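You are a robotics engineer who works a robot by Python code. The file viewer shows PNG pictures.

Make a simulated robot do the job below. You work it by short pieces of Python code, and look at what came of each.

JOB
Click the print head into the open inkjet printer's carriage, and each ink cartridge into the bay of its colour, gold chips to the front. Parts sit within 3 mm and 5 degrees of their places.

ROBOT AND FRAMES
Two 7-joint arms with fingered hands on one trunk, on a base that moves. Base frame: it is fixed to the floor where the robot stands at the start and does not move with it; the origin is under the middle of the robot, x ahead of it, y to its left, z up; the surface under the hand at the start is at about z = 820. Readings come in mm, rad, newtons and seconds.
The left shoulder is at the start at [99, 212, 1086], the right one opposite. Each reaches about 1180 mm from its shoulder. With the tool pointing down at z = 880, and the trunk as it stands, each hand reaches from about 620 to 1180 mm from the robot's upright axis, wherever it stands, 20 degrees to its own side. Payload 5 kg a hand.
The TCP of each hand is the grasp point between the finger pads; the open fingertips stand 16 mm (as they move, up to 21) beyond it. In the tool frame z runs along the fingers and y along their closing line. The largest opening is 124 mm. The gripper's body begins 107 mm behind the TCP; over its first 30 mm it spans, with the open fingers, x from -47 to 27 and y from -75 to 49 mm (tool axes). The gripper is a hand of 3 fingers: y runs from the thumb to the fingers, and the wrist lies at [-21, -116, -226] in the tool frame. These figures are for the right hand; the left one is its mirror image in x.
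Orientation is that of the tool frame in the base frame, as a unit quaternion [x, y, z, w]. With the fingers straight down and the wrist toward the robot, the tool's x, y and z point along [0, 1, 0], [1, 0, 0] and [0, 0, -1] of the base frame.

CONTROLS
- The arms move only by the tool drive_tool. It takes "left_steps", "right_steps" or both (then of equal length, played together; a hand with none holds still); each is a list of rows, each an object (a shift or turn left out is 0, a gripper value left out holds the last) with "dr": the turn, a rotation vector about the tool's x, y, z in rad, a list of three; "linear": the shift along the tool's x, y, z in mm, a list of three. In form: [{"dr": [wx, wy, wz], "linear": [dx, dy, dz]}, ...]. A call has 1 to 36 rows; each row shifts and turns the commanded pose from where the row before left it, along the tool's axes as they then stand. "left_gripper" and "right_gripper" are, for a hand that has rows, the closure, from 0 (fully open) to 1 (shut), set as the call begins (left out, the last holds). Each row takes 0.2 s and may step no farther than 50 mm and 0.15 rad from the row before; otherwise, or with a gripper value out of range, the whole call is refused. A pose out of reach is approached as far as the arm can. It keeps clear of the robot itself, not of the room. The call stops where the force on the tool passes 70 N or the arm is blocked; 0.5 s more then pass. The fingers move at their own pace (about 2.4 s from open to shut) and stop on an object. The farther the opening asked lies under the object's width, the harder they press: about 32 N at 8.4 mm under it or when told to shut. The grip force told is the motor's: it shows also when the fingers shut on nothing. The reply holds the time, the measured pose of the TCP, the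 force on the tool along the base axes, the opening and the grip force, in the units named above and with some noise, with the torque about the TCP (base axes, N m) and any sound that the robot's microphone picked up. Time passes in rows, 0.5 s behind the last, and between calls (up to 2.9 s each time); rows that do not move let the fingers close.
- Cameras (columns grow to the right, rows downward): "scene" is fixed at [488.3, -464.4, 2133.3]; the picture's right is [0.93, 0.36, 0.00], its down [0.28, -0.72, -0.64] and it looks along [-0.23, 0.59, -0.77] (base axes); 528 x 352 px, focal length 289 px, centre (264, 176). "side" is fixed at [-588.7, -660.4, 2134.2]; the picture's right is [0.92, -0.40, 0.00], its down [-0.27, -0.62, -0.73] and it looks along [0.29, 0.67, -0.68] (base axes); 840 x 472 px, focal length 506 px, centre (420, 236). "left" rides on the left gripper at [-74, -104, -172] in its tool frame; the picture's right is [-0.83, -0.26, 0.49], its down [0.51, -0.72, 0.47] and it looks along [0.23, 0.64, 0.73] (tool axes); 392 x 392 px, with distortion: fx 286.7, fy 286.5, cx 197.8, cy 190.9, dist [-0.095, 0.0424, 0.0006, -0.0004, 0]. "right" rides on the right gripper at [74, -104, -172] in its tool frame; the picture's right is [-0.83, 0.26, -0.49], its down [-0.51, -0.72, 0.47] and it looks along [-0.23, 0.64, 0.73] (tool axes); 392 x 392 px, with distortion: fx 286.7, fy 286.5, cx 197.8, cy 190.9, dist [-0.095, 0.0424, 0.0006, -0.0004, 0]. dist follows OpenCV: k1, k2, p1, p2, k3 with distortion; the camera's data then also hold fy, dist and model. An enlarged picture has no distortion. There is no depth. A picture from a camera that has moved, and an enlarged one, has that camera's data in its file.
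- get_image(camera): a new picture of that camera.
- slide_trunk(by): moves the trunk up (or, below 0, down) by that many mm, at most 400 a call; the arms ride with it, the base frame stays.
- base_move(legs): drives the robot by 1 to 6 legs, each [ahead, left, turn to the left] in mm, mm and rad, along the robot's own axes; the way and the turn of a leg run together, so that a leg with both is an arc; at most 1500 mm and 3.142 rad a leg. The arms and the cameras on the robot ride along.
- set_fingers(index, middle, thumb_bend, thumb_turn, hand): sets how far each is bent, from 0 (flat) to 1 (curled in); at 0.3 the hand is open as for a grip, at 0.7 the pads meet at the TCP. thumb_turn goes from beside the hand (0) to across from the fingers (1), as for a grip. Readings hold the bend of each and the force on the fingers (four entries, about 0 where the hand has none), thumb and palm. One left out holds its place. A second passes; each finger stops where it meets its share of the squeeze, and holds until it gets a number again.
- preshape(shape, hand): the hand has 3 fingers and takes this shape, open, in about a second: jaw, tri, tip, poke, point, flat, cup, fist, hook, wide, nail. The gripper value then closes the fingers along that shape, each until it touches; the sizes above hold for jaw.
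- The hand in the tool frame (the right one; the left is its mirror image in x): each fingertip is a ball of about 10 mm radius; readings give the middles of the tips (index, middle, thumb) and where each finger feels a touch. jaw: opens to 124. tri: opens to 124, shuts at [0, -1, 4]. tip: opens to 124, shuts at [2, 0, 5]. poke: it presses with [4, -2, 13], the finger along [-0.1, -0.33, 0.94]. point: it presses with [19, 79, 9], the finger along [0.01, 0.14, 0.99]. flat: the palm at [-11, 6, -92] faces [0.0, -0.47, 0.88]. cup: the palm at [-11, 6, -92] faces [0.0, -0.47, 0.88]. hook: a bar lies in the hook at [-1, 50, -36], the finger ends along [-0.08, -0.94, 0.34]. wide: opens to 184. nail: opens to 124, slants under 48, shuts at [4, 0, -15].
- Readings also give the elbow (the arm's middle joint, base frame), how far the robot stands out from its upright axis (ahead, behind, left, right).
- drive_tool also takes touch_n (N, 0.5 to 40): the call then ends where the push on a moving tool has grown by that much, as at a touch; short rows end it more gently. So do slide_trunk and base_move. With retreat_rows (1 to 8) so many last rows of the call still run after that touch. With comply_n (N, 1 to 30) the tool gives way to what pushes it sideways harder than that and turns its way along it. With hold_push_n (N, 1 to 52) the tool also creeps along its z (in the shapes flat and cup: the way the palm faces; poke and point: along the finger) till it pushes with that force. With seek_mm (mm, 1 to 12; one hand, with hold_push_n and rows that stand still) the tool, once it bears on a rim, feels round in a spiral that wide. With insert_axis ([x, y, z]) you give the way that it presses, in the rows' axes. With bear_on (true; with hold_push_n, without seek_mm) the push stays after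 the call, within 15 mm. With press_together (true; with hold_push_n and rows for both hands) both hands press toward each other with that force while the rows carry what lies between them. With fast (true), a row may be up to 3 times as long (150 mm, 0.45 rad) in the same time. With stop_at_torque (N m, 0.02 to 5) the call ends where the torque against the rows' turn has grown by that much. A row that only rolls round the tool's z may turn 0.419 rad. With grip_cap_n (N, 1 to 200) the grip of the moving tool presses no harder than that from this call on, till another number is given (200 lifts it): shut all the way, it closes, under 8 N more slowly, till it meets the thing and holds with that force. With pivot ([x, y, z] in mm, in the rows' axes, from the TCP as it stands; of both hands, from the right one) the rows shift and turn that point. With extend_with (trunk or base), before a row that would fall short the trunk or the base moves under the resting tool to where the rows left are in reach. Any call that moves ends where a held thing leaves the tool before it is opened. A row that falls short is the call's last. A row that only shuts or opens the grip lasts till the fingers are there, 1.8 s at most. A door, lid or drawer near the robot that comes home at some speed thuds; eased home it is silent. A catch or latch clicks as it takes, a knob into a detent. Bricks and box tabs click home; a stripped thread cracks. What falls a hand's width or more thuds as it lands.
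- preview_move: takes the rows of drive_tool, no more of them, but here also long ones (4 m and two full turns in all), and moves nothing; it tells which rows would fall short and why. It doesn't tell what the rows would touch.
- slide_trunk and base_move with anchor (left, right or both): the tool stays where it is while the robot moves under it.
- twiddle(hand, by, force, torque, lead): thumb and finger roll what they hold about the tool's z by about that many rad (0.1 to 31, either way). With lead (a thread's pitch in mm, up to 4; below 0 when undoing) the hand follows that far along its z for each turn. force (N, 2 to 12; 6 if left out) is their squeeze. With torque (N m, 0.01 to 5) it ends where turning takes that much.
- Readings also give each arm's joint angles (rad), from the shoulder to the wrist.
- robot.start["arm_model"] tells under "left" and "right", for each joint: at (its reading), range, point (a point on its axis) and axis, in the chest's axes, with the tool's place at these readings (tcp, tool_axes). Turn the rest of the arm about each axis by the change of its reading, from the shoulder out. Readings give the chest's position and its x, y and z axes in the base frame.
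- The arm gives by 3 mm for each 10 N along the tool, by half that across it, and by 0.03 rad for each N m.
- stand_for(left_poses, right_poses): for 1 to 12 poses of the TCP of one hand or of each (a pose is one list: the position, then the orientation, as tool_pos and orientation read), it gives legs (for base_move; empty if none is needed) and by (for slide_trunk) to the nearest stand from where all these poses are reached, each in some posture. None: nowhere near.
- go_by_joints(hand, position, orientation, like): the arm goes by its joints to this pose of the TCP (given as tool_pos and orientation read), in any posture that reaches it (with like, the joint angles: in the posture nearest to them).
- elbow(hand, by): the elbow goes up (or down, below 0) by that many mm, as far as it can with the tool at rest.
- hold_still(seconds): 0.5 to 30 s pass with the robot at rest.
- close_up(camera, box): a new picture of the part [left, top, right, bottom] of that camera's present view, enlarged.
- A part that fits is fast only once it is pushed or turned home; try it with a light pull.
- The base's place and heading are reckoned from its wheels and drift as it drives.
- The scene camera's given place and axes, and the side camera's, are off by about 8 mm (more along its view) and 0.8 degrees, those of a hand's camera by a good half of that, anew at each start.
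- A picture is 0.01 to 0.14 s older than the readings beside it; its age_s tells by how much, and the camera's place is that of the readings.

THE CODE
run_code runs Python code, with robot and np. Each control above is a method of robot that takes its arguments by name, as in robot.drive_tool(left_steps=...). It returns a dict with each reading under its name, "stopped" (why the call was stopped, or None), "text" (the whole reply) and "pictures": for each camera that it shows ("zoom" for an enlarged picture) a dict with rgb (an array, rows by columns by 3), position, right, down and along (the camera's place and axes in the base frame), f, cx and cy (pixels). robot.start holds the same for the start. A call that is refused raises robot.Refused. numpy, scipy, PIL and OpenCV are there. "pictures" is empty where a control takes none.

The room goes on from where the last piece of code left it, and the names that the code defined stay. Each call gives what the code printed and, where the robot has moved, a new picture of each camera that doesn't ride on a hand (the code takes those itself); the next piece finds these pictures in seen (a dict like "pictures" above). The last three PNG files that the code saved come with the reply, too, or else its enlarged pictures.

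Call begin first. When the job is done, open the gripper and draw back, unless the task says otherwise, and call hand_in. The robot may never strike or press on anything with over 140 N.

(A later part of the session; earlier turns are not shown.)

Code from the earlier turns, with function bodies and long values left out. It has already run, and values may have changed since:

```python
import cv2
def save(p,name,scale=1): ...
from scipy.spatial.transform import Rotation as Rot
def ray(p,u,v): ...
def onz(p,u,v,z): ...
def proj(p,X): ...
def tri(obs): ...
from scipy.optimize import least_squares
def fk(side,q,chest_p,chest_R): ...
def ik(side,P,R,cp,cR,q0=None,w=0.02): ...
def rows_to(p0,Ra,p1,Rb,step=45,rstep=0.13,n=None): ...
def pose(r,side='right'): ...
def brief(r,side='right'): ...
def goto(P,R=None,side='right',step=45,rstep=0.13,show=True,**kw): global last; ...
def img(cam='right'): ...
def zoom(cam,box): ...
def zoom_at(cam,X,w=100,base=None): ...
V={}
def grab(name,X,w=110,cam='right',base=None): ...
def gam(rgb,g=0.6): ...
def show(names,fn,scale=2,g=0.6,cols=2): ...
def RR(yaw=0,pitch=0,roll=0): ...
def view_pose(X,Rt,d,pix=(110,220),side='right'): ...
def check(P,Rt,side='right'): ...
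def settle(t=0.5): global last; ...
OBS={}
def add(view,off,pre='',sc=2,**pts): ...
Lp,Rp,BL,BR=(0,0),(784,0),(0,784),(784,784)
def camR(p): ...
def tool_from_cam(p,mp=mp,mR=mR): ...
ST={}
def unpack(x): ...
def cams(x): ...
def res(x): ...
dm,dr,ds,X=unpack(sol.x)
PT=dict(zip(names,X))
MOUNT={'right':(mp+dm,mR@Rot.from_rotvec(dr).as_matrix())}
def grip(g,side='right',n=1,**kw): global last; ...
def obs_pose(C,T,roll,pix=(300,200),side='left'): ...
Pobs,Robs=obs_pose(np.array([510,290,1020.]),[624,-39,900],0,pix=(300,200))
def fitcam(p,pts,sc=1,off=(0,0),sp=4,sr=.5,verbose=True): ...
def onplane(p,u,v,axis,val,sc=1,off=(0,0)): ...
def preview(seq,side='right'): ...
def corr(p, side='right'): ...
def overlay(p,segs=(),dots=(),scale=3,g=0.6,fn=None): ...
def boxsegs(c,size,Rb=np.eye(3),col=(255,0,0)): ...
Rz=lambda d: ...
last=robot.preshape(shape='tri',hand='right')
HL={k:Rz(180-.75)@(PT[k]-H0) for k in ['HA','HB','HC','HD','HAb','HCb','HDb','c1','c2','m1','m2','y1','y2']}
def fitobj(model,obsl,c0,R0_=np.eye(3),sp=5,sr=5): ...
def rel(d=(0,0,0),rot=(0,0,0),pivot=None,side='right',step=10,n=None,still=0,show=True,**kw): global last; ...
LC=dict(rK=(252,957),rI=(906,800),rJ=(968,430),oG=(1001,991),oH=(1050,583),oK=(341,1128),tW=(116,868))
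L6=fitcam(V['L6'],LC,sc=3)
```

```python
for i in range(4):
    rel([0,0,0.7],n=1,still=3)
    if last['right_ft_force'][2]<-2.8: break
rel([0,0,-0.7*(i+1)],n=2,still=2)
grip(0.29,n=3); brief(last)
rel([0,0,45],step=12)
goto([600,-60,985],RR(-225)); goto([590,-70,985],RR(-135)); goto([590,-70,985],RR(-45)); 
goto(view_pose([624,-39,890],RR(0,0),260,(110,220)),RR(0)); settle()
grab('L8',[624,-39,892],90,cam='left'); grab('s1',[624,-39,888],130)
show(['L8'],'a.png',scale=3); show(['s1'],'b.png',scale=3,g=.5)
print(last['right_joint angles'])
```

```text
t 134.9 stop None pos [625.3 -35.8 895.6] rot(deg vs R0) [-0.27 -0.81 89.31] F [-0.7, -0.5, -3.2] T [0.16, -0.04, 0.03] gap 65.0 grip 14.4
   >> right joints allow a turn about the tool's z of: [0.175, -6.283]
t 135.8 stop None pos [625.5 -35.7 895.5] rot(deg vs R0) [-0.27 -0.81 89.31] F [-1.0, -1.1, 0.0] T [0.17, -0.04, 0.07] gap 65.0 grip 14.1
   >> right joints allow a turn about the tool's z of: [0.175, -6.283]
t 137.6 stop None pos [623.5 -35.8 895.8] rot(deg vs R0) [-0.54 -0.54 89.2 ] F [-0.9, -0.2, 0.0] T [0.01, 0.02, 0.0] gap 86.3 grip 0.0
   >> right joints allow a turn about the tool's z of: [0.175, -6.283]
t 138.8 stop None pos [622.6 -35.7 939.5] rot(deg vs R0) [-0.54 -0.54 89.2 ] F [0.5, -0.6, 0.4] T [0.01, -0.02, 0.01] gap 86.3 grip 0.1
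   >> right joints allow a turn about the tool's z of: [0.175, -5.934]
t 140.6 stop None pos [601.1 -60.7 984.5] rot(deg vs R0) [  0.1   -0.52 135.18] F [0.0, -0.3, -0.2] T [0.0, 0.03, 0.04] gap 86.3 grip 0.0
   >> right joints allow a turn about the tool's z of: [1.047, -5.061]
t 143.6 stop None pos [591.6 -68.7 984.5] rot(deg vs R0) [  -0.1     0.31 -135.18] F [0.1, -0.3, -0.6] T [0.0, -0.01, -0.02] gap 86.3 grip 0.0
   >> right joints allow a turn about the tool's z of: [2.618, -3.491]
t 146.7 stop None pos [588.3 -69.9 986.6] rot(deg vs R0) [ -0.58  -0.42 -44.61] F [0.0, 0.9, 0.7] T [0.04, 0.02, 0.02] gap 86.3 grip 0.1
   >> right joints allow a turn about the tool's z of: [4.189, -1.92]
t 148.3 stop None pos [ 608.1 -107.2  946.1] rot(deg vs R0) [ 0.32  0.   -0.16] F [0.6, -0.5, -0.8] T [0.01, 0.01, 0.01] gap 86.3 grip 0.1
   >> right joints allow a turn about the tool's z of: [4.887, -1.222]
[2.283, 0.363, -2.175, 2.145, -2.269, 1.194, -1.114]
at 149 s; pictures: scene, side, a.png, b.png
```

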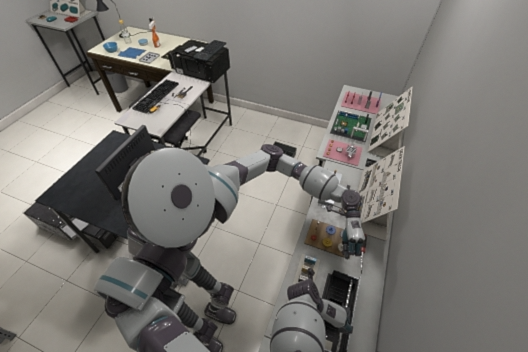

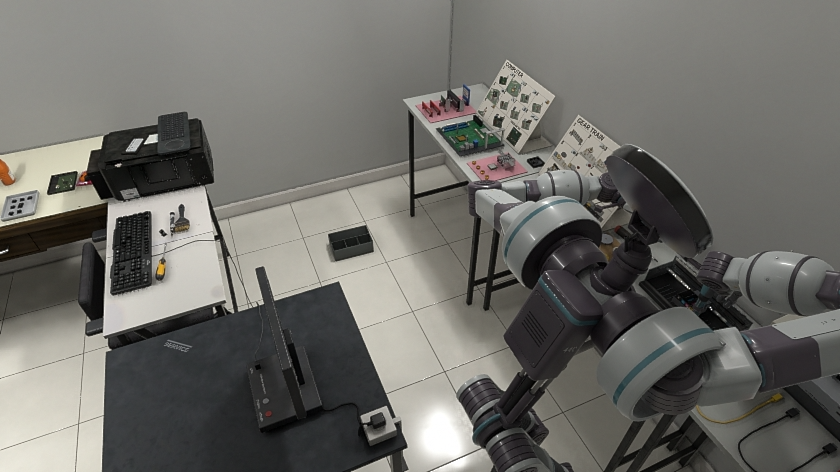

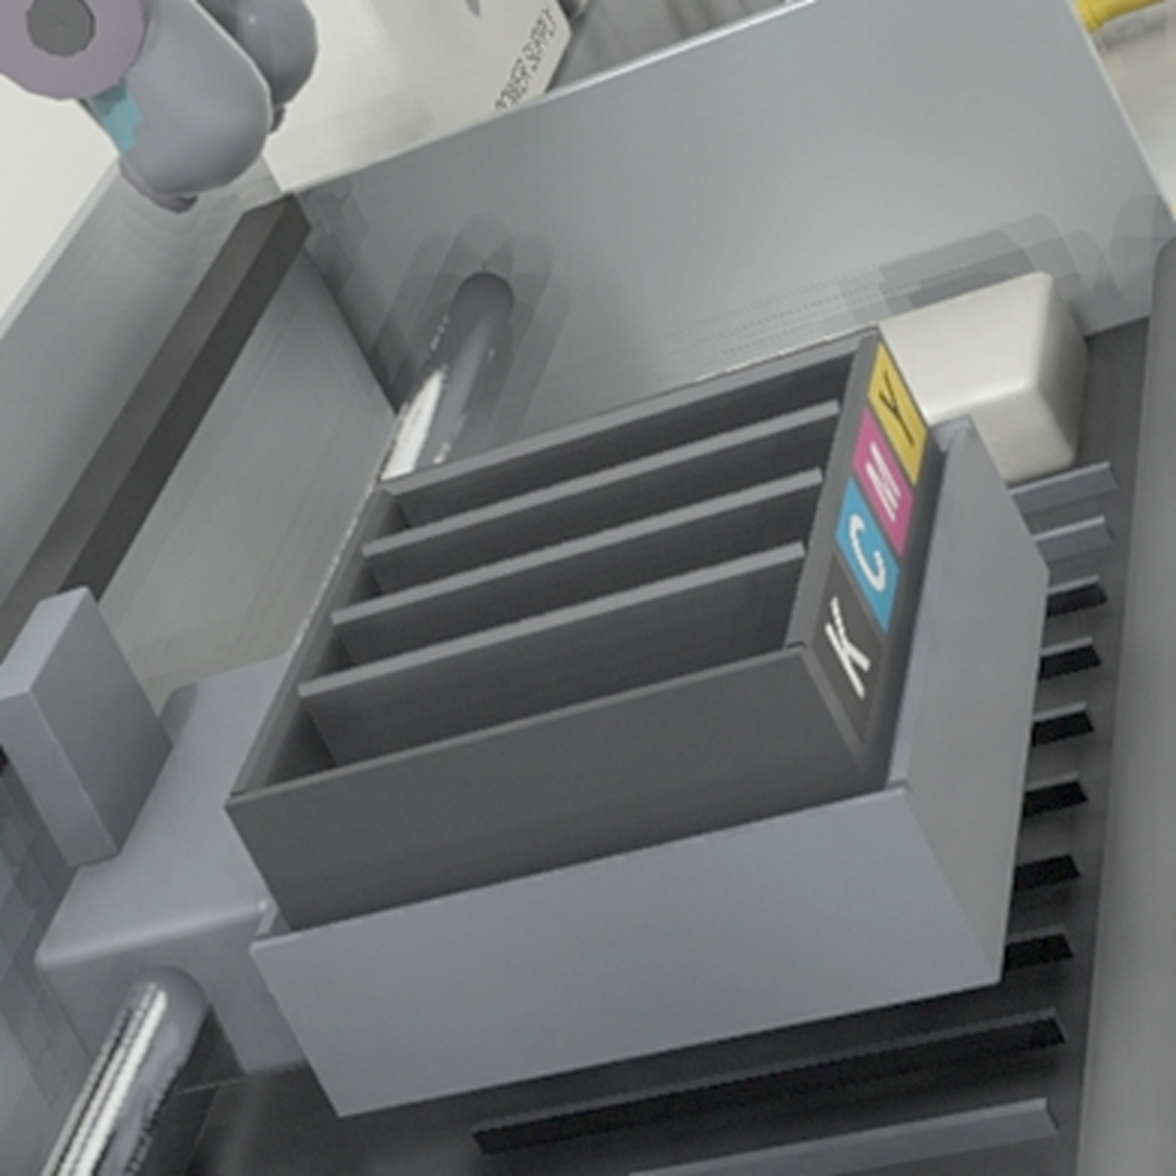

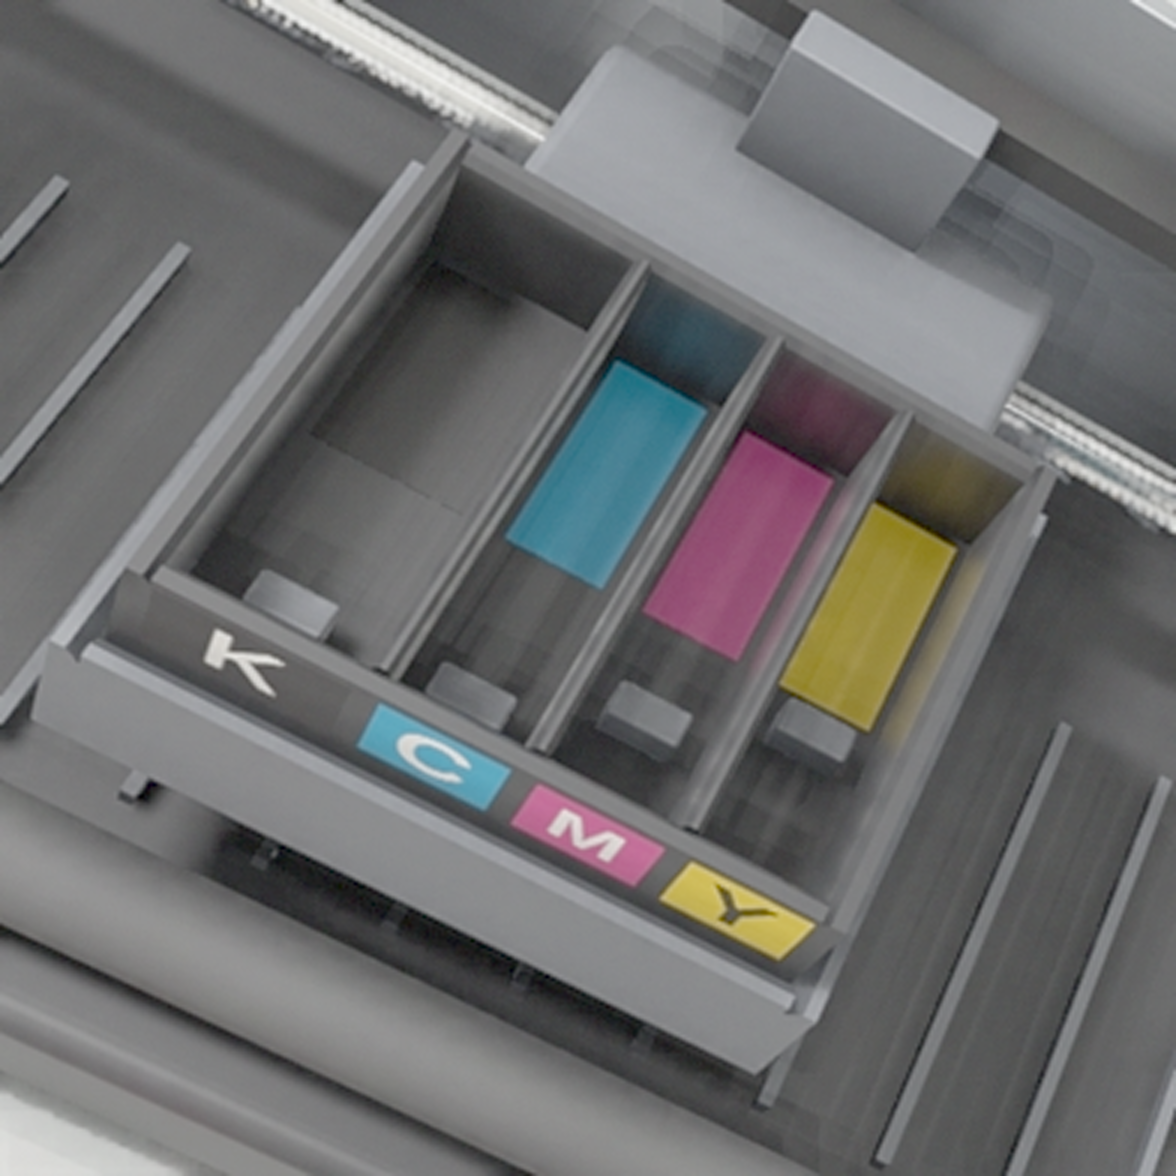

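```python
s1=fitcam(corr(V['s1']),dict(rI=(51,641),rK=(414,161),rL=(1047,519),rJ=(813,1025),oH=(755,1076),oG=(30,719),tT=(814,10),tU=(1000,125),tV=(915,249),tW=(738,147)),sc=3,sp=1.2,sr=.2)
L8=fitcam(V['L8'],dict(rK=(250,945),rI=(904,788),rJ=(966,418),oG=(999,979),oH=(1048,571),oK=(339,1116),tW=(114,856),tV=(172,745)),sc=3)
hc,hR=fitobj(HL,[(s1,dict(HD=(453,129),HC=(1057,471),HB=(125,570),c2=(507,537),c1=(600,588),m2=(644,610),m1=(737,660),y2=(780,685),y1=(870,731)),3,(0,0)),(L8,dict(HD=(226,803),HB=(806,648),HA=(877,326),HC=(376,484)),3,(0,0))],np.array([624.4,-38.7,883.]))
HS=(hc.copy(),hR.copy())
for k in HL: PT['s'+k]=hc+hR@HL[k]
def t3(*o): return tri([(p,u/3-.5,v/3-.5) for p,u,v in o])
for n,a_,b_ in [('d1b',(645,261),(300,685)),('d1f',(386,670),(802,543)),('d2b',(778,340),(332,613)),('d2f',(540,750),(819,471)),('d3b',(907,413),(363,543)),('d3f',(694,826),(835,402)),
   ('Cta',(381,704),(836,538)),('Ctb',(510,772),(852,477)),('Cbb',(488,810),(899,568)),('Cba',(358,745),(886,632)),
   ('Mta',(538,784),(853,467)),('Mtb',(665,851),(869,409)),('Mbb',(636,887),(915,497)),('Mba',(511,823),(902,557)),
   ('Yta',(691,861),(869,401)),('Ytb',(816,926),(883,344)),('Ybb',(782,960),(929,430)),('Yba',(659,898),(916,487))]:
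    X,e=t3((s1,*a_),(L8,*b_)); PT['s'+n]=X; print(n,X,round(e[0],2),'local',hR.T@(X-hc))
```

```text
fitcam d [-0.33  0.15  0.03] [-0.09  0.02  0.05] rms px 0.37
fitcam d [ 0.26  4.47 -1.38] [-0.55 -0.3  -0.28] rms px 0.71
obj centre [624.16 -38.61 884.54] rot deg [-0.18 -0.34 -0.22] rms 0.41 sd [0.09 0.08 0.12] [0.17 0.2  0.13]
d1b [650.68 -25.85 897.63] 0.05 local [26.55 12.83 12.97]
d1f [598.28 -26.   897.14] 0.05 local [-25.85  12.48  12.8 ]
d2b [650.43 -41.63 897.69] 0.14 local [26.36 -2.95 12.98]
d2f [598.11 -41.45 897.3 ] 0.01 local [-25.96  -2.98  12.91]
d3b [650.02 -57.13 898.22] 0.12 local [ 26.01 -18.46  13.47]
d3f [598.06 -57.2  897.6 ] 0.12 local [-25.95 -18.72  13.15]
Cta [595.59 -27.2  896.16] 0.07 local [-28.54  11.27  11.82]
Ctb [595.26 -40.14 896.28] 0.1 local [-28.82  -1.67  11.91]
Cbb [595.37 -40.42 885.62] 0.2 local [-28.78  -1.92   1.24]
Cba [595.46 -27.1  885.56] 0.13 local [-28.74  11.4    1.23]
Mta [595.5  -42.87 896.13] 0.11 local [-28.58  -4.41  11.75]
Mtb [595.11 -56.01 896.27] 0.19 local [-28.91 -17.54  11.85]
Mbb [595.06 -56.15 885.64] 0.22 local [-29.02 -17.65   1.22]
Mba [595.28 -42.89 885.55] 0.18 local [-28.85  -4.39   1.17]
Yta [595.45 -58.6  896.08] 0.2 local [-28.56 -20.13  11.65]
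Ytb [595.04 -71.83 896.5 ] 0.26 local [-28.91 -33.37  12.03]
Ybb [594.91 -71.98 885.75] 0.32 local [-29.11 -33.48   1.28]
Yba [595.14 -58.59 885.62] 0.2 local [-28.93 -20.09   1.18]
at 149 s; pictures: none, as the robot has not moved
```

```python
add('g7',Lp,sc=3,rI=(565,176),rJ=(283,798),oH=(221,841))
add('g8',Lp,sc=3,rI=(579,150),rJ=(303,789),oH=(236,834))
add('s1',Lp,sc=3,rI=(51,641),rK=(414,161),rL=(1047,519),rJ=(813,1025),oH=(755,1076),oG=(30,719),tT=(814,10),tU=(1000,125),tV=(915,249),tW=(738,147))
for k in [('c2','fF'),('c4','fE'),('c5','tV'),('h2','y2'),('h2','m2'),('h3','HBb')]: OBS.pop(k,None)
views=sorted({v for v,_ in OBS}); stn={v:(v[1] if v[0] in 'chk' else v) for v in views}; stations=sorted(set(stn.values()))
for s in stations:
    vs=[v for v in views if stn[v]==s]
    ps=[V[v]['tool'] for v in vs]+[tool_from_cam(V[v]) for v in vs]
    ST[s]=(np.mean([p[0] for p in ps],0),Rot.from_matrix([p[1] for p in ps]).mean().as_matrix())
names=sorted({n for _,n in OBS if len({stn[v] for v,m in OBS if m==n})>=2})
obs=[(v,names.index(n),uv) for (v,n),uv in OBS.items() if n in names]
x0=np.r_[dm,dr,np.zeros(6*len(stations)),np.array([PT[n] for n in names]).ravel()]
sol=least_squares(res,x0,loss='soft_l1',x_scale='jac',max_nfev=25)
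dm2,dr2,ds,X=unpack(sol.x); print('mount',dm2,np.degrees(dr2),'old',dm,np.degrees(dr))
print('shift of points',np.mean(X-np.array([PT[n] for n in names]),0),np.std(X-np.array([PT[n] for n in names]),0))
cov=np.linalg.inv(sol.jac.T@sol.jac); print('sd',np.sqrt(np.diag(cov))[:3])
CK={k:np.mean([PT[k+'t%d'%i] for i in (1,2,3,4)],0) for k in 'CYKM'}; print(CK)
Lwatch=Pobs+[-10,10,20]; Lpark=Lwatch+[-70,150,80]
preview([(Lpark,Robs),(Lwatch,Robs)],'left')
goto(Lpark,Robs,side='left'); print(last['left_joint angles'],last['left_elbow'])
goto([560,-50,990],RR(-20))
last=robot.preshape(shape='tip',hand='right'); grip(0.43,grip_cap_n=12)
goto([520,0,980],RR(-100)); goto([490,80,950],RR(-179.2))
goto([CK['Y'][0],CK['Y'][1],895],RR(-179.2),step=25); settle()
print(last['right_joint angles'],last['right_fingertips'])
KS={'C':np.array([52,13,42.6]),'M':np.array([52,13,42.6]),'Y':np.array([52,13,42.6]),'K':np.array([52,19,42.6])}
def kview(name,k,w=130):
    c=np.r_[CK[k][:2],869-21.3]; z=corr(grab(name,c+[0,0,18],w)); tp,tR=pose(last)
    return overlay(z,boxsegs(c,KS[k],Rz(.8)),[tp+tR@t for t in last['right_fingertips']],fn='a.png')
kview('y1','Y');
```

```text
mount [-0.19 -5.31 -5.72] [-0.    0.03 -0.12] old [ 0.05 -5.25 -4.94] [-0.03  0.07 -0.06]
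shift of points [ 0.13 -0.04  0.26] [0.17 0.16 0.12]
sd [0.64 0.67 1.88]
{'C': array([478.65, 146.81, 868.36]), 'Y': array([479.31,  96.77, 868.28]), 'K': array([480.06,  46.71, 868.63]), 'M': array([480.81,  -3.33, 868.3 ])}
every row is in reach
left fingertips at the last pose, as now bent (base frame): [[616.0, 197.0, 1024.0], [634.0, 207.0, 1021.0], [617.0, 143.0, 1008.0]]
t 150.3 stop None pos [ 570.7  301.6 1056.3] rot(deg vs R0) [-26.82 -34.34 -62.56] F [-0.7, 0.0, 0.5] T [0.01, 0.03, -0.04] gap 0.0 grip 0.2
   >> left joints allow a turn about the tool's z of: [2.094, -4.014]
[0.213, 1.173, 0.281, 1.714, 2.491, -1.194, -1.288] [60.9, 508.7, 1109.3]
t 151.5 stop None pos [558.  -47.9 990.8] rot(deg vs R0) [ -0.16   0.16 -20.27] F [0.3, -0.8, 1.2] T [-0.05, 0.01, -0.01] gap 86.3 grip 0.0
   >> right joints allow a turn about the tool's z of: [4.538, -1.745]
t 157.1 stop None pos [520.1  -1.3 978.8] rot(deg vs R0) [ -0.18  -0.   -99.98] F [0.4, -0.1, 1.1] T [0.01, 0.05, -0.03] gap 69.9 grip 0.2
   >> right joints allow a turn about the tool's z of: [3.142, -3.316]
t 159.7 stop None pos [490.4  80.6 951.1] rot(deg vs R0) [   0.38    0.13 -179.03] F [-0.1, -0.1, -0.6] T [-0.01, -0.02, 0.0] gap 69.9 grip 0.2
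   >> right joints allow a turn about the tool's z of: [1.396, -5.934]
t 160.7 stop None pos [479.   95.7 894.8] rot(deg vs R0) [  -0.     -0.   -179.35] F [-0.5, -0.1, -1.2] T [0.02, -0.02, 0.03] gap 69.9 grip 0.0
   >> right joints allow a turn about the tool's z of: [1.396, -5.76]
[1.794, -0.026, -1.714, 1.45, -1.087, 1.491, 1.412] [[-0.3, 45.1, 4.5], [-12.5, -3.3, -56.6], [-0.7, -45.8, 3.3]]
at 161 s; pictures: scene, side, a.png
```

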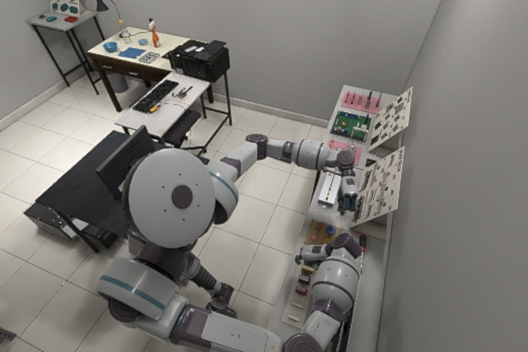

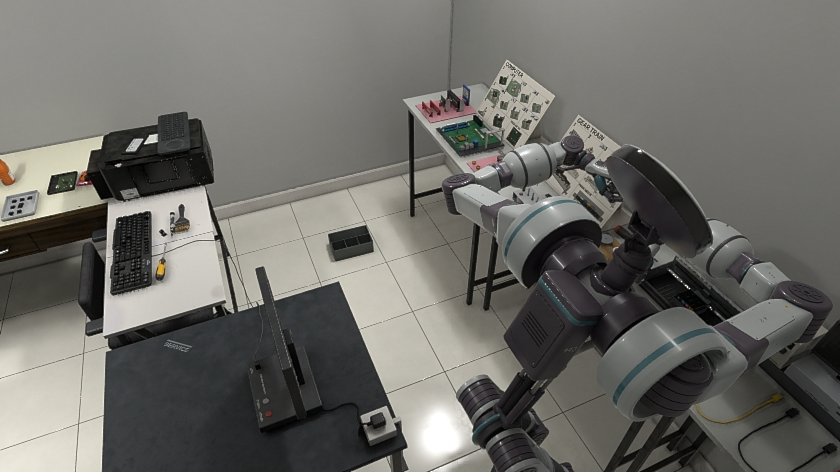

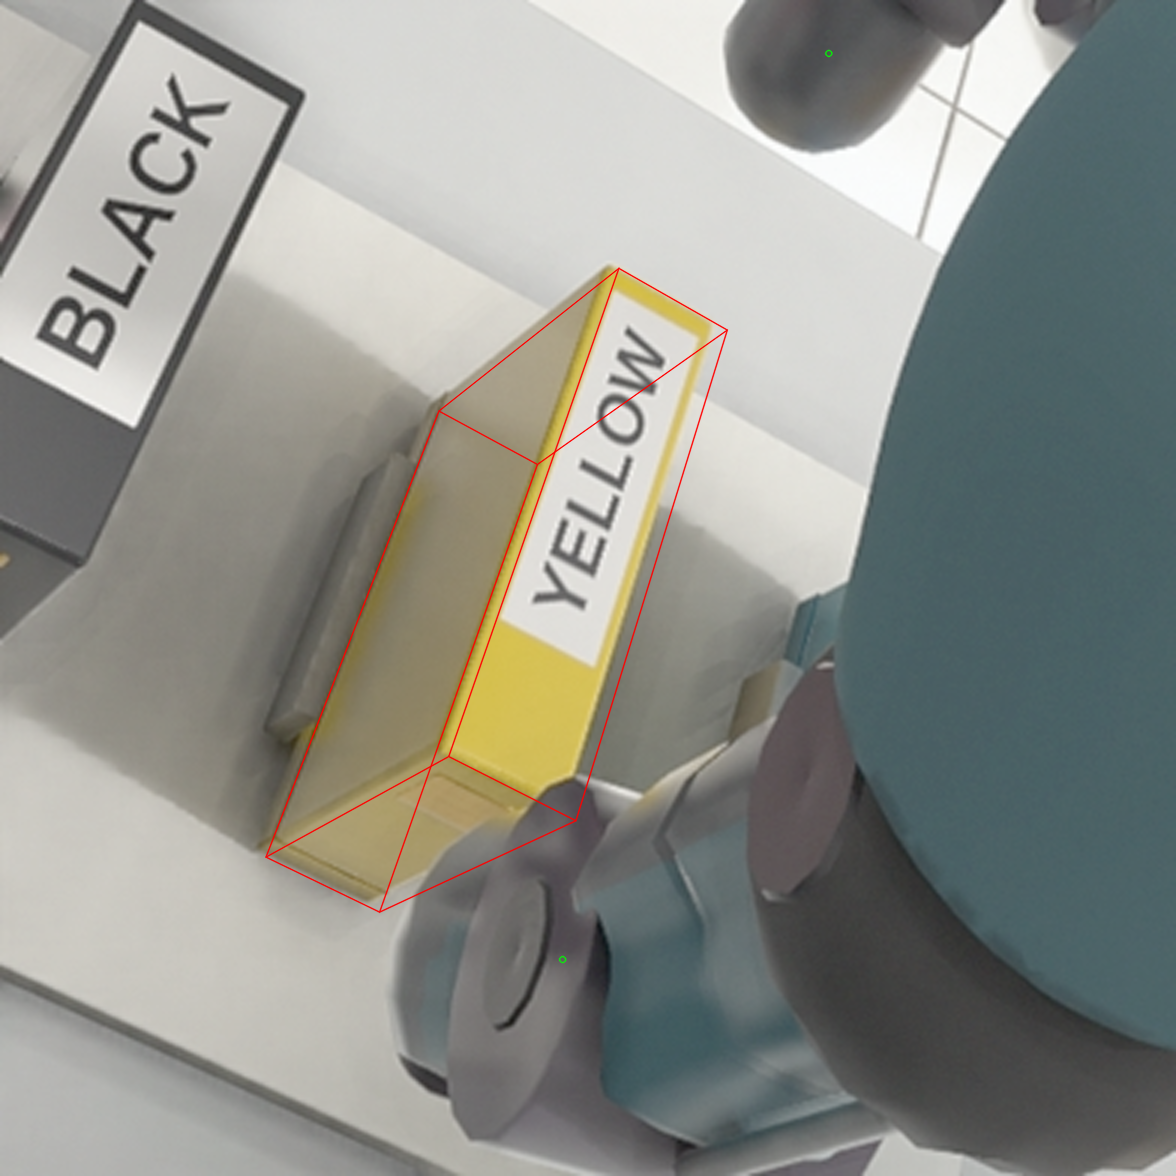

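```python
def rectify(p,c,z,half=(35,20),s=10):
    xs=np.arange(-half[0],half[0],1/s); ys=np.arange(-half[1],half[1],1/s)
    Xg,Yg=np.meshgrid(xs+c[0],ys+c[1]); W=np.stack([Xg,Yg,np.full_like(Xg,z)],-1)-p['position']
    a=W@p['along']; u=p['f']*(W@p['right'])/a+p['cx']; v=p['f']*(W@p['down'])/a+p['cy']
    return cv2.remap(p['rgb'],u.astype(np.float32),v.astype(np.float32),cv2.INTER_LINEAR),xs+c[0],ys+c[1]
def label_pose(p,c,z,w):
    im,xs,ys=rectify(p,c,z,(24,w/2+1.2))
    mn=im.min(2).astype(float); ref=np.percentile(mn[mn.shape[0]//2-30:mn.shape[0]//2+30,80:-80],80)
    m=(mn>ref*0.72).astype(np.uint8); m=cv2.morphologyEx(m,cv2.MORPH_OPEN,np.ones((3,3)))
    cs,_=cv2.findContours(m,cv2.RETR_EXTERNAL,cv2.CHAIN_APPROX_NONE); ct=max(cs,key=cv2.contourArea)
    (cx,cy),(a,b),ang=cv2.minAreaRect(ct)
    if a<b: a,b,ang=b,a,ang-90
    ang=(ang+90)%180-90
    return np.array([xs[0]+cx/10,ys[0]+cy/10]),a/10,b/10,ang
LOFF=np.mean([np.mean([PT[k+'l%d'%i] for i in (1,2,3,4)],0)-CK[k] for k in 'CYKM'],0); print('label offset',LOFF)
def centre_on(name,k):
    z=corr(V[name]); 
    # tool pose consistent with the corrected camera
    Rt=camR(z)@MOUNT['right'][1].T; tp=z['position']-Rt@MOUNT['right'][0]
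    c,a,b,ang=label_pose(z,CK[k][:2]+LOFF[:2],869,KS[k][1]); c=c-LOFF[:2]
    print('cartridge',c,'label',a,b,ang,'tool',tp,'offset',c-tp[:2]); return c-tp[:2],tp
off,tp=centre_on('y1','Y')
assert np.abs(off).max()<3
rel([off[0],off[1],0],n=1)
rel([0,0,863.5-tp[2]],step=8,touch_n=4); settle()
kview('y2','Y'); centre_on('y2','Y'); print(pose(last)[0])
```

```text
label offset [-5.01 -0.04  0.63]
cartridge [478.9   95.54] label 35.946954345703126 9.958375549316406 0.8303154110908508 tool [478.11  95.6  894.7 ] offset [ 0.79 -0.06]
t 161.9 stop None pos [479.7  97.5 895.2] rot(deg vs R0) [  -0.      0.25 -179.35] F [0.4, 0.6, -0.5] T [0.0, -0.01, 0.05] gap 69.9 grip 0.1
   >> right joints allow a turn about the tool's z of: [1.396, -5.76]
t 163.5 stop None pos [479.7  97.  862.1] rot(deg vs R0) [  -0.      0.25 -179.35] F [-0.1, 0.4, 0.7] T [0.03, 0.0, 0.01] gap 69.9 grip 0.1
   >> right joints allow a turn about the tool's z of: [1.396, -5.585]
cartridge [480.36  96.17] label 36.191595458984374 10.450045013427735 0.9580341577529907 tool [480.15  96.77 862.5 ] offset [ 0.21 -0.6 ]
[479.5  97.1 862.4]
at 164 s; pictures: scene, side, a.png
```

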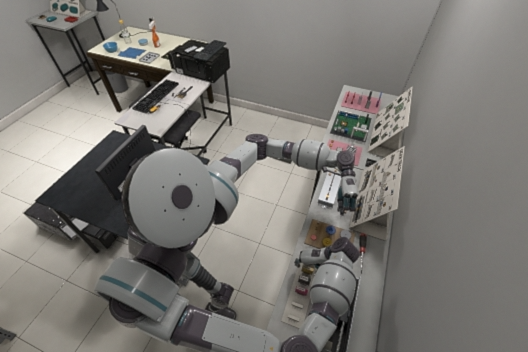

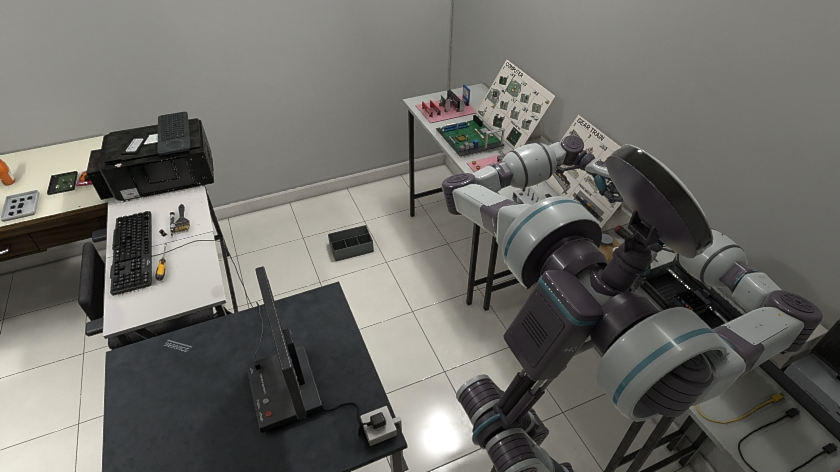

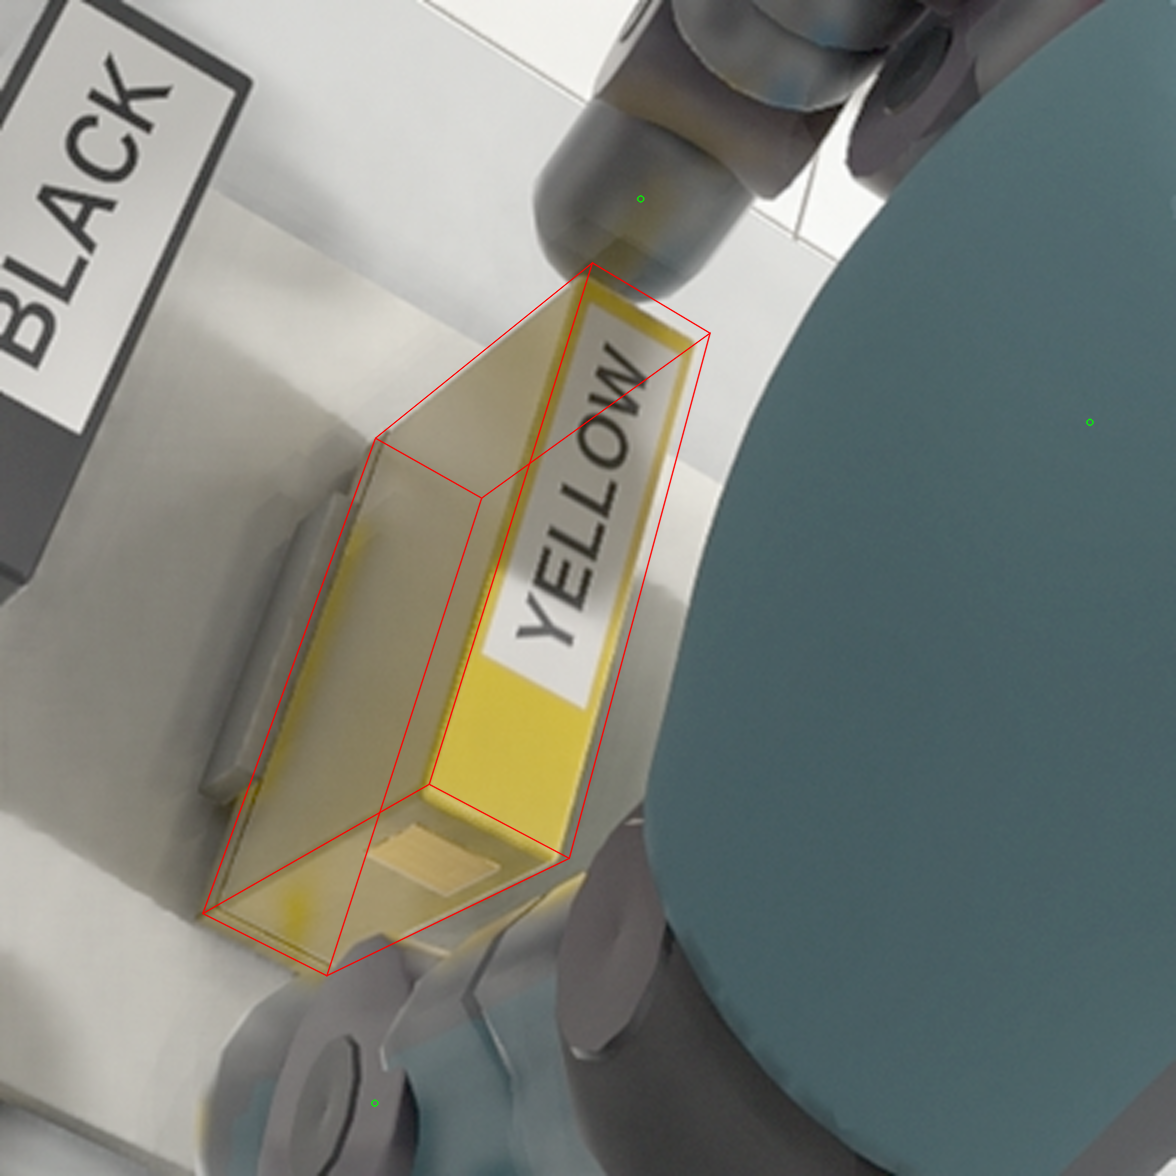

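```python
rel([0,-0.4,0.6],n=1)
grip(0.72,n=6,grip_cap_n=14); brief(last); print(last['right_fingertips'],last['right_finger forces'])
c=np.r_[CK['Y'][:2],866]; grab('y3',c,130)
rel([0,0,16],step=4); grab('y4',c+[0,0,16],130)
rel([0,0,70],step=18); print(last['right_fingertips'],last['right_finger forces']); grab('y5',c+[0,0,86],130)
show(['y3','y4','y5'],'a.png',scale=1.5,cols=3)
```

```text
t 164.5 stop None pos [478.9  96.5 864.7] rot(deg vs R0) [   0.25    0.25 -179.35] F [1.5, -1.2, 0.0] T [0.02, -0.04, -0.02] gap 69.9 grip 0.0
   >> right joints allow a turn about the tool's z of: [1.396, -5.585]
t 166.7 stop None pos [478.9  96.5 864.6] rot(deg vs R0) [  -0.      0.25 -179.35] F [-0.4, 0.3, 0.3] T [-0.03, -0.02, -0.01] gap 47.0 grip 13.6
   >> right joints allow a turn about the tool's z of: [1.396, -5.585]
[[0.7, 33.0, 4.8], [-12.0, -3.1, -71.1], [-0.2, -34.5, 3.1]] [12.7, 0.0, 0.0, 0.0, 12.7, 0.1]
t 167.9 stop None pos [478.6  96.1 880.2] rot(deg vs R0) [   0.25    0.25 -179.35] F [0.7, -0.9, -0.5] T [0.0, 0.04, 0.01] gap 47.0 grip 13.8
   >> right joints allow a turn about the tool's z of: [1.396, -5.76]
t 169.1 stop None pos [479.6  94.8 949.6] rot(deg vs R0) [   0.25    0.25 -179.35] F [-0.4, 0.2, -0.6] T [0.02, 0.02, 0.02] gap 47.0 grip 14.1
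   >> right joints allow a turn about the tool's z of: [1.396, -5.934]
[[0.7, 33.0, 4.8], [-12.0, -3.1, -71.1], [-0.2, -34.5, 3.1]] [12.8, 0.0, 0.0, 0.1, 12.8, 0.0]
at 169 s; pictures: scene, side, a.png
```

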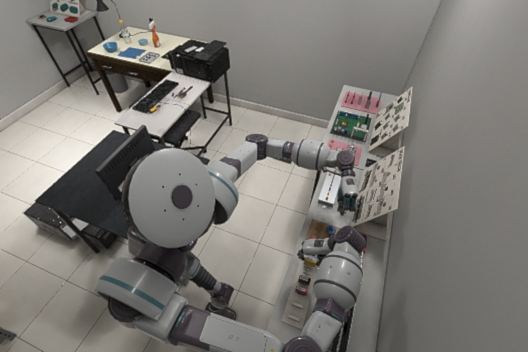

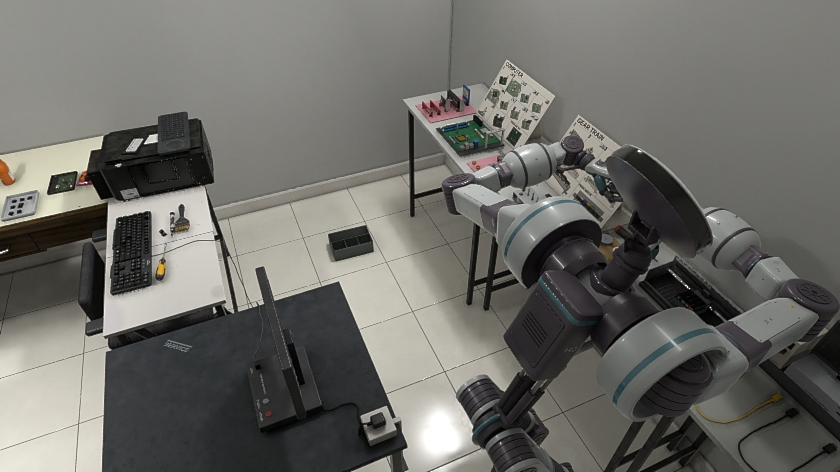

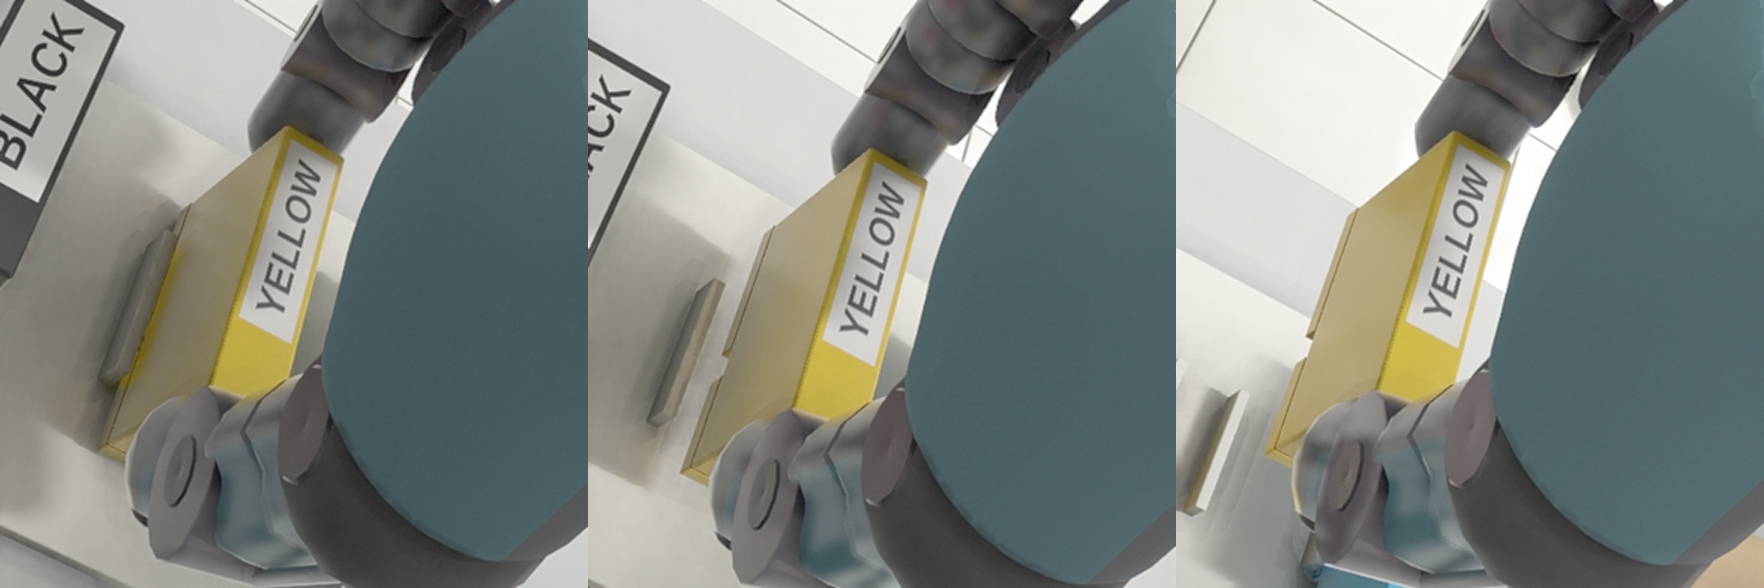

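```python
BAY={k:(HS[0]+HS[1]@np.array([0,y,0]))[:2] for k,y in dict(K=23.6,C=4.8,M=-11.0,Y=-26.8).items()}; print(BAY)
def carry(k):
    goto([520,10,985],RR(-110),rstep=0.11); goto([600,-50,985],RR(-0.25),rstep=0.11)
    goto(Lwatch,Robs,side='left')
    goto([BAY[k][0],BAY[k][1],945],RR(-0.25),step=12,touch_n=3); settle()
    print(last['right_joint angles'],last['right_fingertips'],last['right_finger forces'])
def look(n,k,sc=3):
    grab('L'+n,[624,-39,903],90,cam='left'); grab('R'+n,[615,BAY[k][1]+8,908],135)
    show(['L'+n],'a.png',scale=sc); show(['R'+n],'b.png',scale=sc,g=.55)
carry('Y'); look('y1','Y')
```

```text
{'K': array([624.25, -15.02]), 'C': array([624.18, -33.81]), 'M': array([624.12, -49.61]), 'Y': array([624.05, -65.41])}
t 171.9 stop None pos [520.8   9.5 985.2] rot(deg vs R0) [  -0.47   -0.09 -110.04] F [-0.3, 0.0, -0.3] T [-0.01, -0.01, 0.04] gap 47.0 grip 13.5
   >> right joints allow a turn about the tool's z of: [2.618, -3.316]
t 176.8 stop None pos [599.4 -49.2 984.6] rot(deg vs R0) [ 0.16 -0.16 -0.16] F [-0.1, 0.3, -0.4] T [-0.02, 0.0, -0.02] gap 47.0 grip 13.6
   >> right joints allow a turn about the tool's z of: [5.061, -1.222]
t 178.3 stop None pos [641.6 153.1 975.3] rot(deg vs R0) [-26.64 -34.33 -62.97] F [0.6, -0.7, -0.4] T [-0.01, 0.0, 0.01] gap 0.0 grip 0.1
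   >> left joints allow a turn about the tool's z of: [2.269, -0.698]
t 181.4 stop None pos [624.5 -64.8 946.3] rot(deg vs R0) [ 0.16 -0.16 -0.16] F [-0.4, -0.2, -0.9] T [0.0, 0.0, -0.03] gap 47.0 grip 13.5
   >> right joints allow a turn about the tool's z of: [4.887, -1.047]
[2.246, 0.288, -2.119, 2.054, -2.232, 1.22, -1.147] [[0.7, 33.0, 4.8], [-12.0, -3.1, -71.1], [-0.4, -34.7, 3.7]] [12.5, 0.1, 0.0, 0.0, 12.5, 0.1]
at 182 s; pictures: scene, side, a.png, b.png
```

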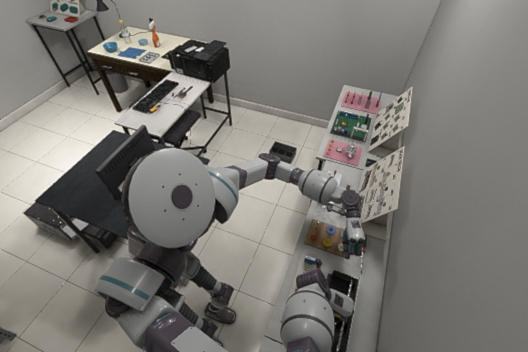

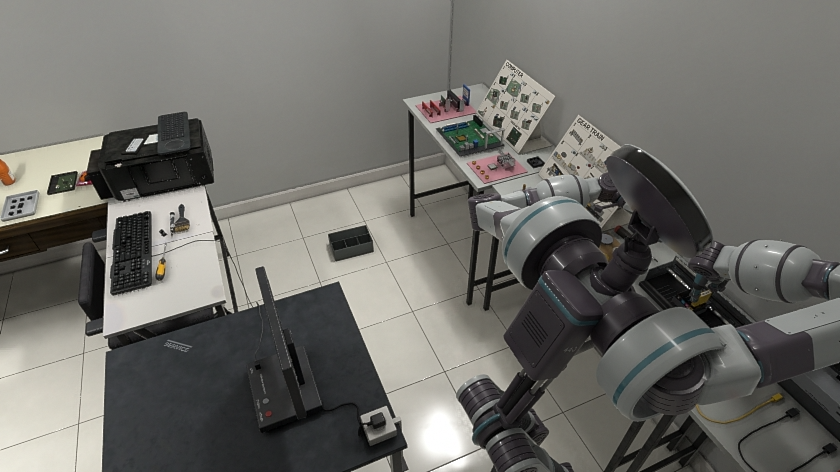

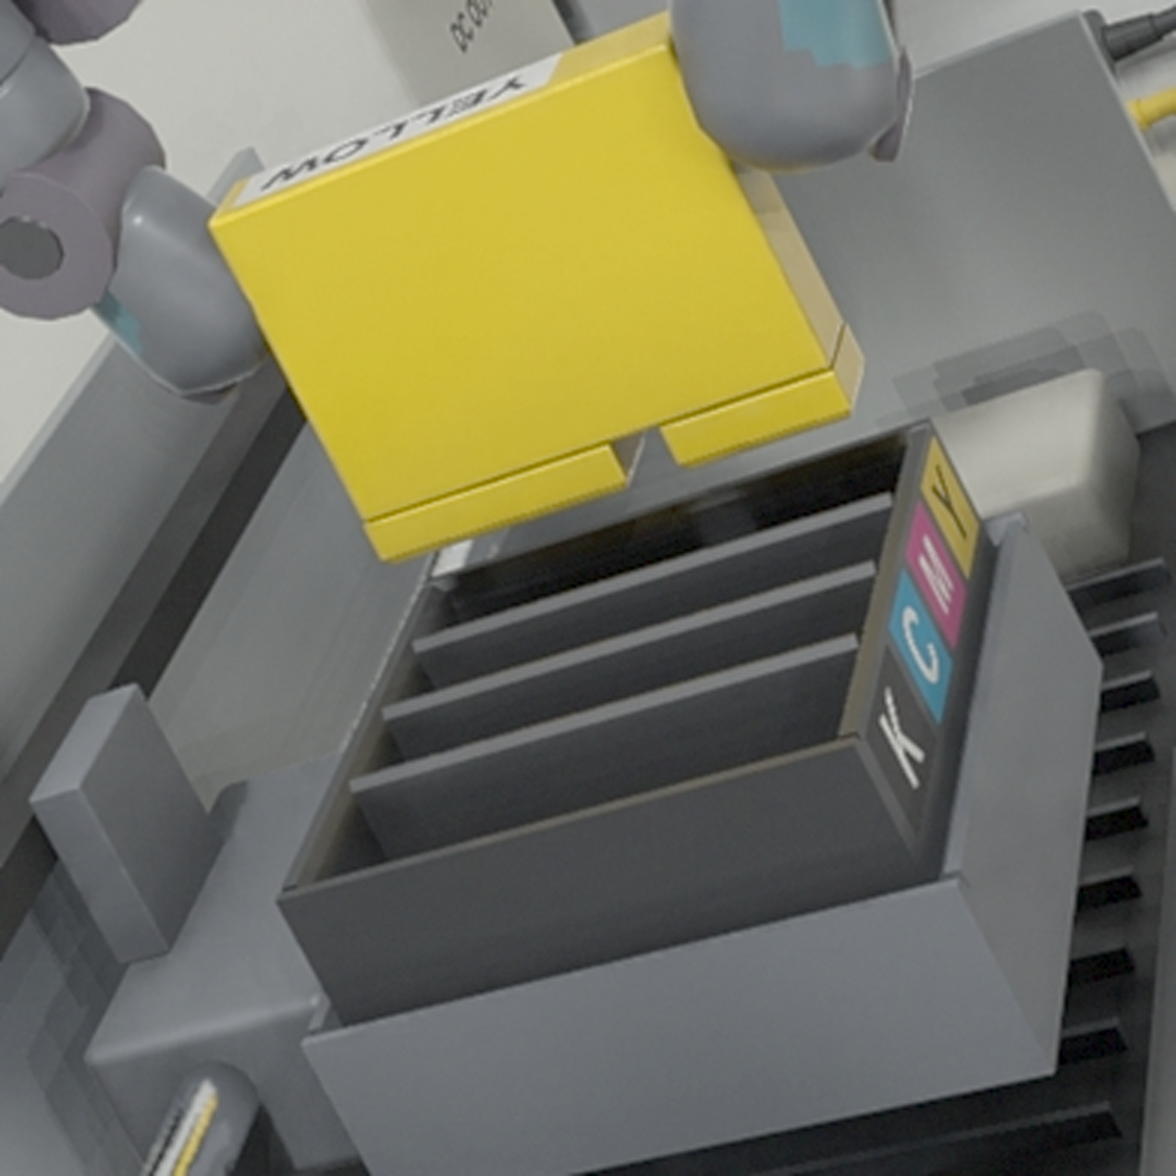

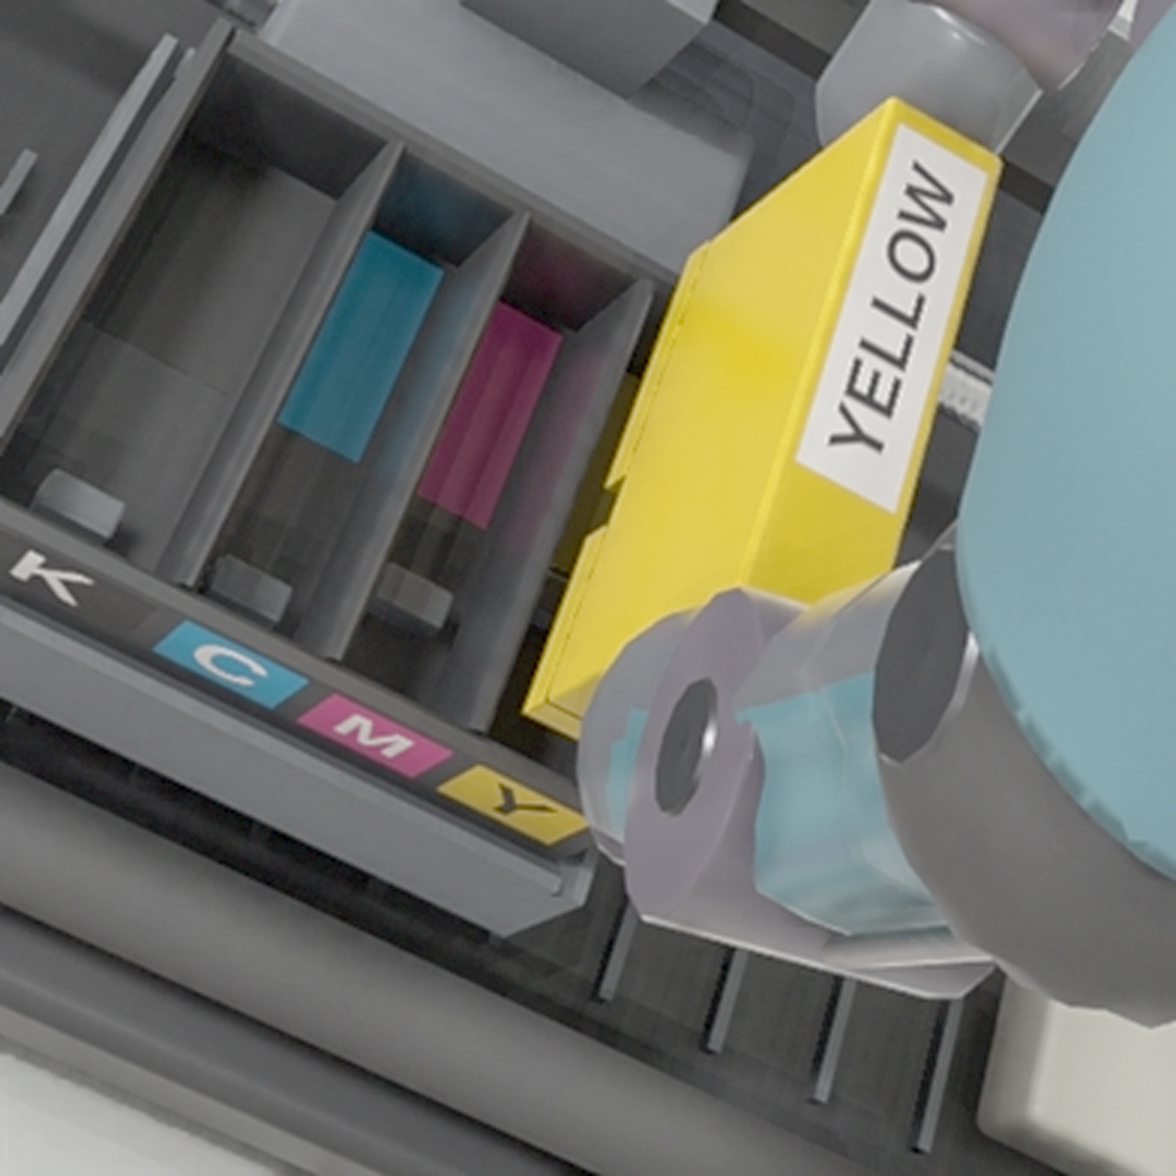

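```python
def kmodel(k):
    w=KS[k][1]/2; l=w-1.5
    m=dict(bBL=(26,w,-21.3),bFL=(-26,w,-21.3),bFR=(-26,-w,-21.3),tBL=(25.8,w-.2,20.8),tBR=(25.8,-w+.2,20.8),tFL=(-25.8,w-.2,20.8),tFR=(-25.8,-w+.2,20.8),lBL=(23.1,l,21.3),lBR=(23.1,-l,21.3),lFL=(-13.1,l,21.3),lFR=(-13.1,-l,21.3))
    return {a:np.array(b,float) for a,b in m.items()}
def solve(n,k,Lref,Rref,Lk,Rk):
    Lc=fitcam(V['L'+n],Lref,sc=3); Rc=fitcam(corr(V['R'+n]),Rref,sc=3,sp=1.2,sr=.2)
    tp,tR=pose(last)
    c,Ro=fitobj(kmodel(k),[(Lc,Lk,3,(0,0)),(Rc,Rk,3,(0,0))],tp+[0,0,-16])
    b=c+Ro@[0,0,-21.3]; print('bottom centre',b,'error to bay',b[:2]-BAY[k],'tcp',tp)
    return b,Ro,Lc,Rc
b,Ro,Lc,Rc=solve('y1','Y',
 dict(rK=(302,1042),rI=(960,882),rJ=(1021,512),oG=(1056,1072),oH=(1102,664),tW=(166,953),tV=(224,842),tT=(30,799),sHD=(277,900),sHB=(860,741),sHA=(931,419),sHC=(429,580)),
 dict(sHD=(221,15),sc2=(277,422),sc1=(358,463),sm2=(417,494),sm1=(486,530),sCta=(187,620),sCtb=(308,679),sCbb=(272,710),sCba=(152,649),sMta=(334,691),sMtb=(453,751),sMbb=(412,779),sMba=(296,720),sYta=(479,764),sYba=(437,791),sYbb=(549,845),rK=(168,33),tV=(628,98)),
 dict(bBL=(385,564),bFL=(850,416),bFR=(865,358),tBL=(211,224),lBL=(232,208),lFL=(547,88),lFR=(564,53),lBR=(248,178)),
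 dict(bFL=(523,712),bBL=(690,255),tBL=(893,97),tBR=(1003,159),lBL=(900,123),lBR=(987,173),lFL=(796,461),lFR=(894,513)))
```

```text
fitcam d [-0.16  4.91  0.58] [-0.48 -0.08 -0.18] rms px 0.73
fitcam d [ 0.14 -0.12 -0.63] [-0.01 -0.1   0.07] rms px 1.28
obj centre [623.43 -64.07 929.26] rot deg [ 0.25 -0.28  0.11] rms 0.87 sd [0.1  0.12 0.13] [0.26 0.18 0.22]
bottom centre [623.54 -63.98 907.96] error to bay [-0.52  1.43] tcp [624.7 -64.8 946.5]
at 182 s; pictures: none, as the robot has not moved
```

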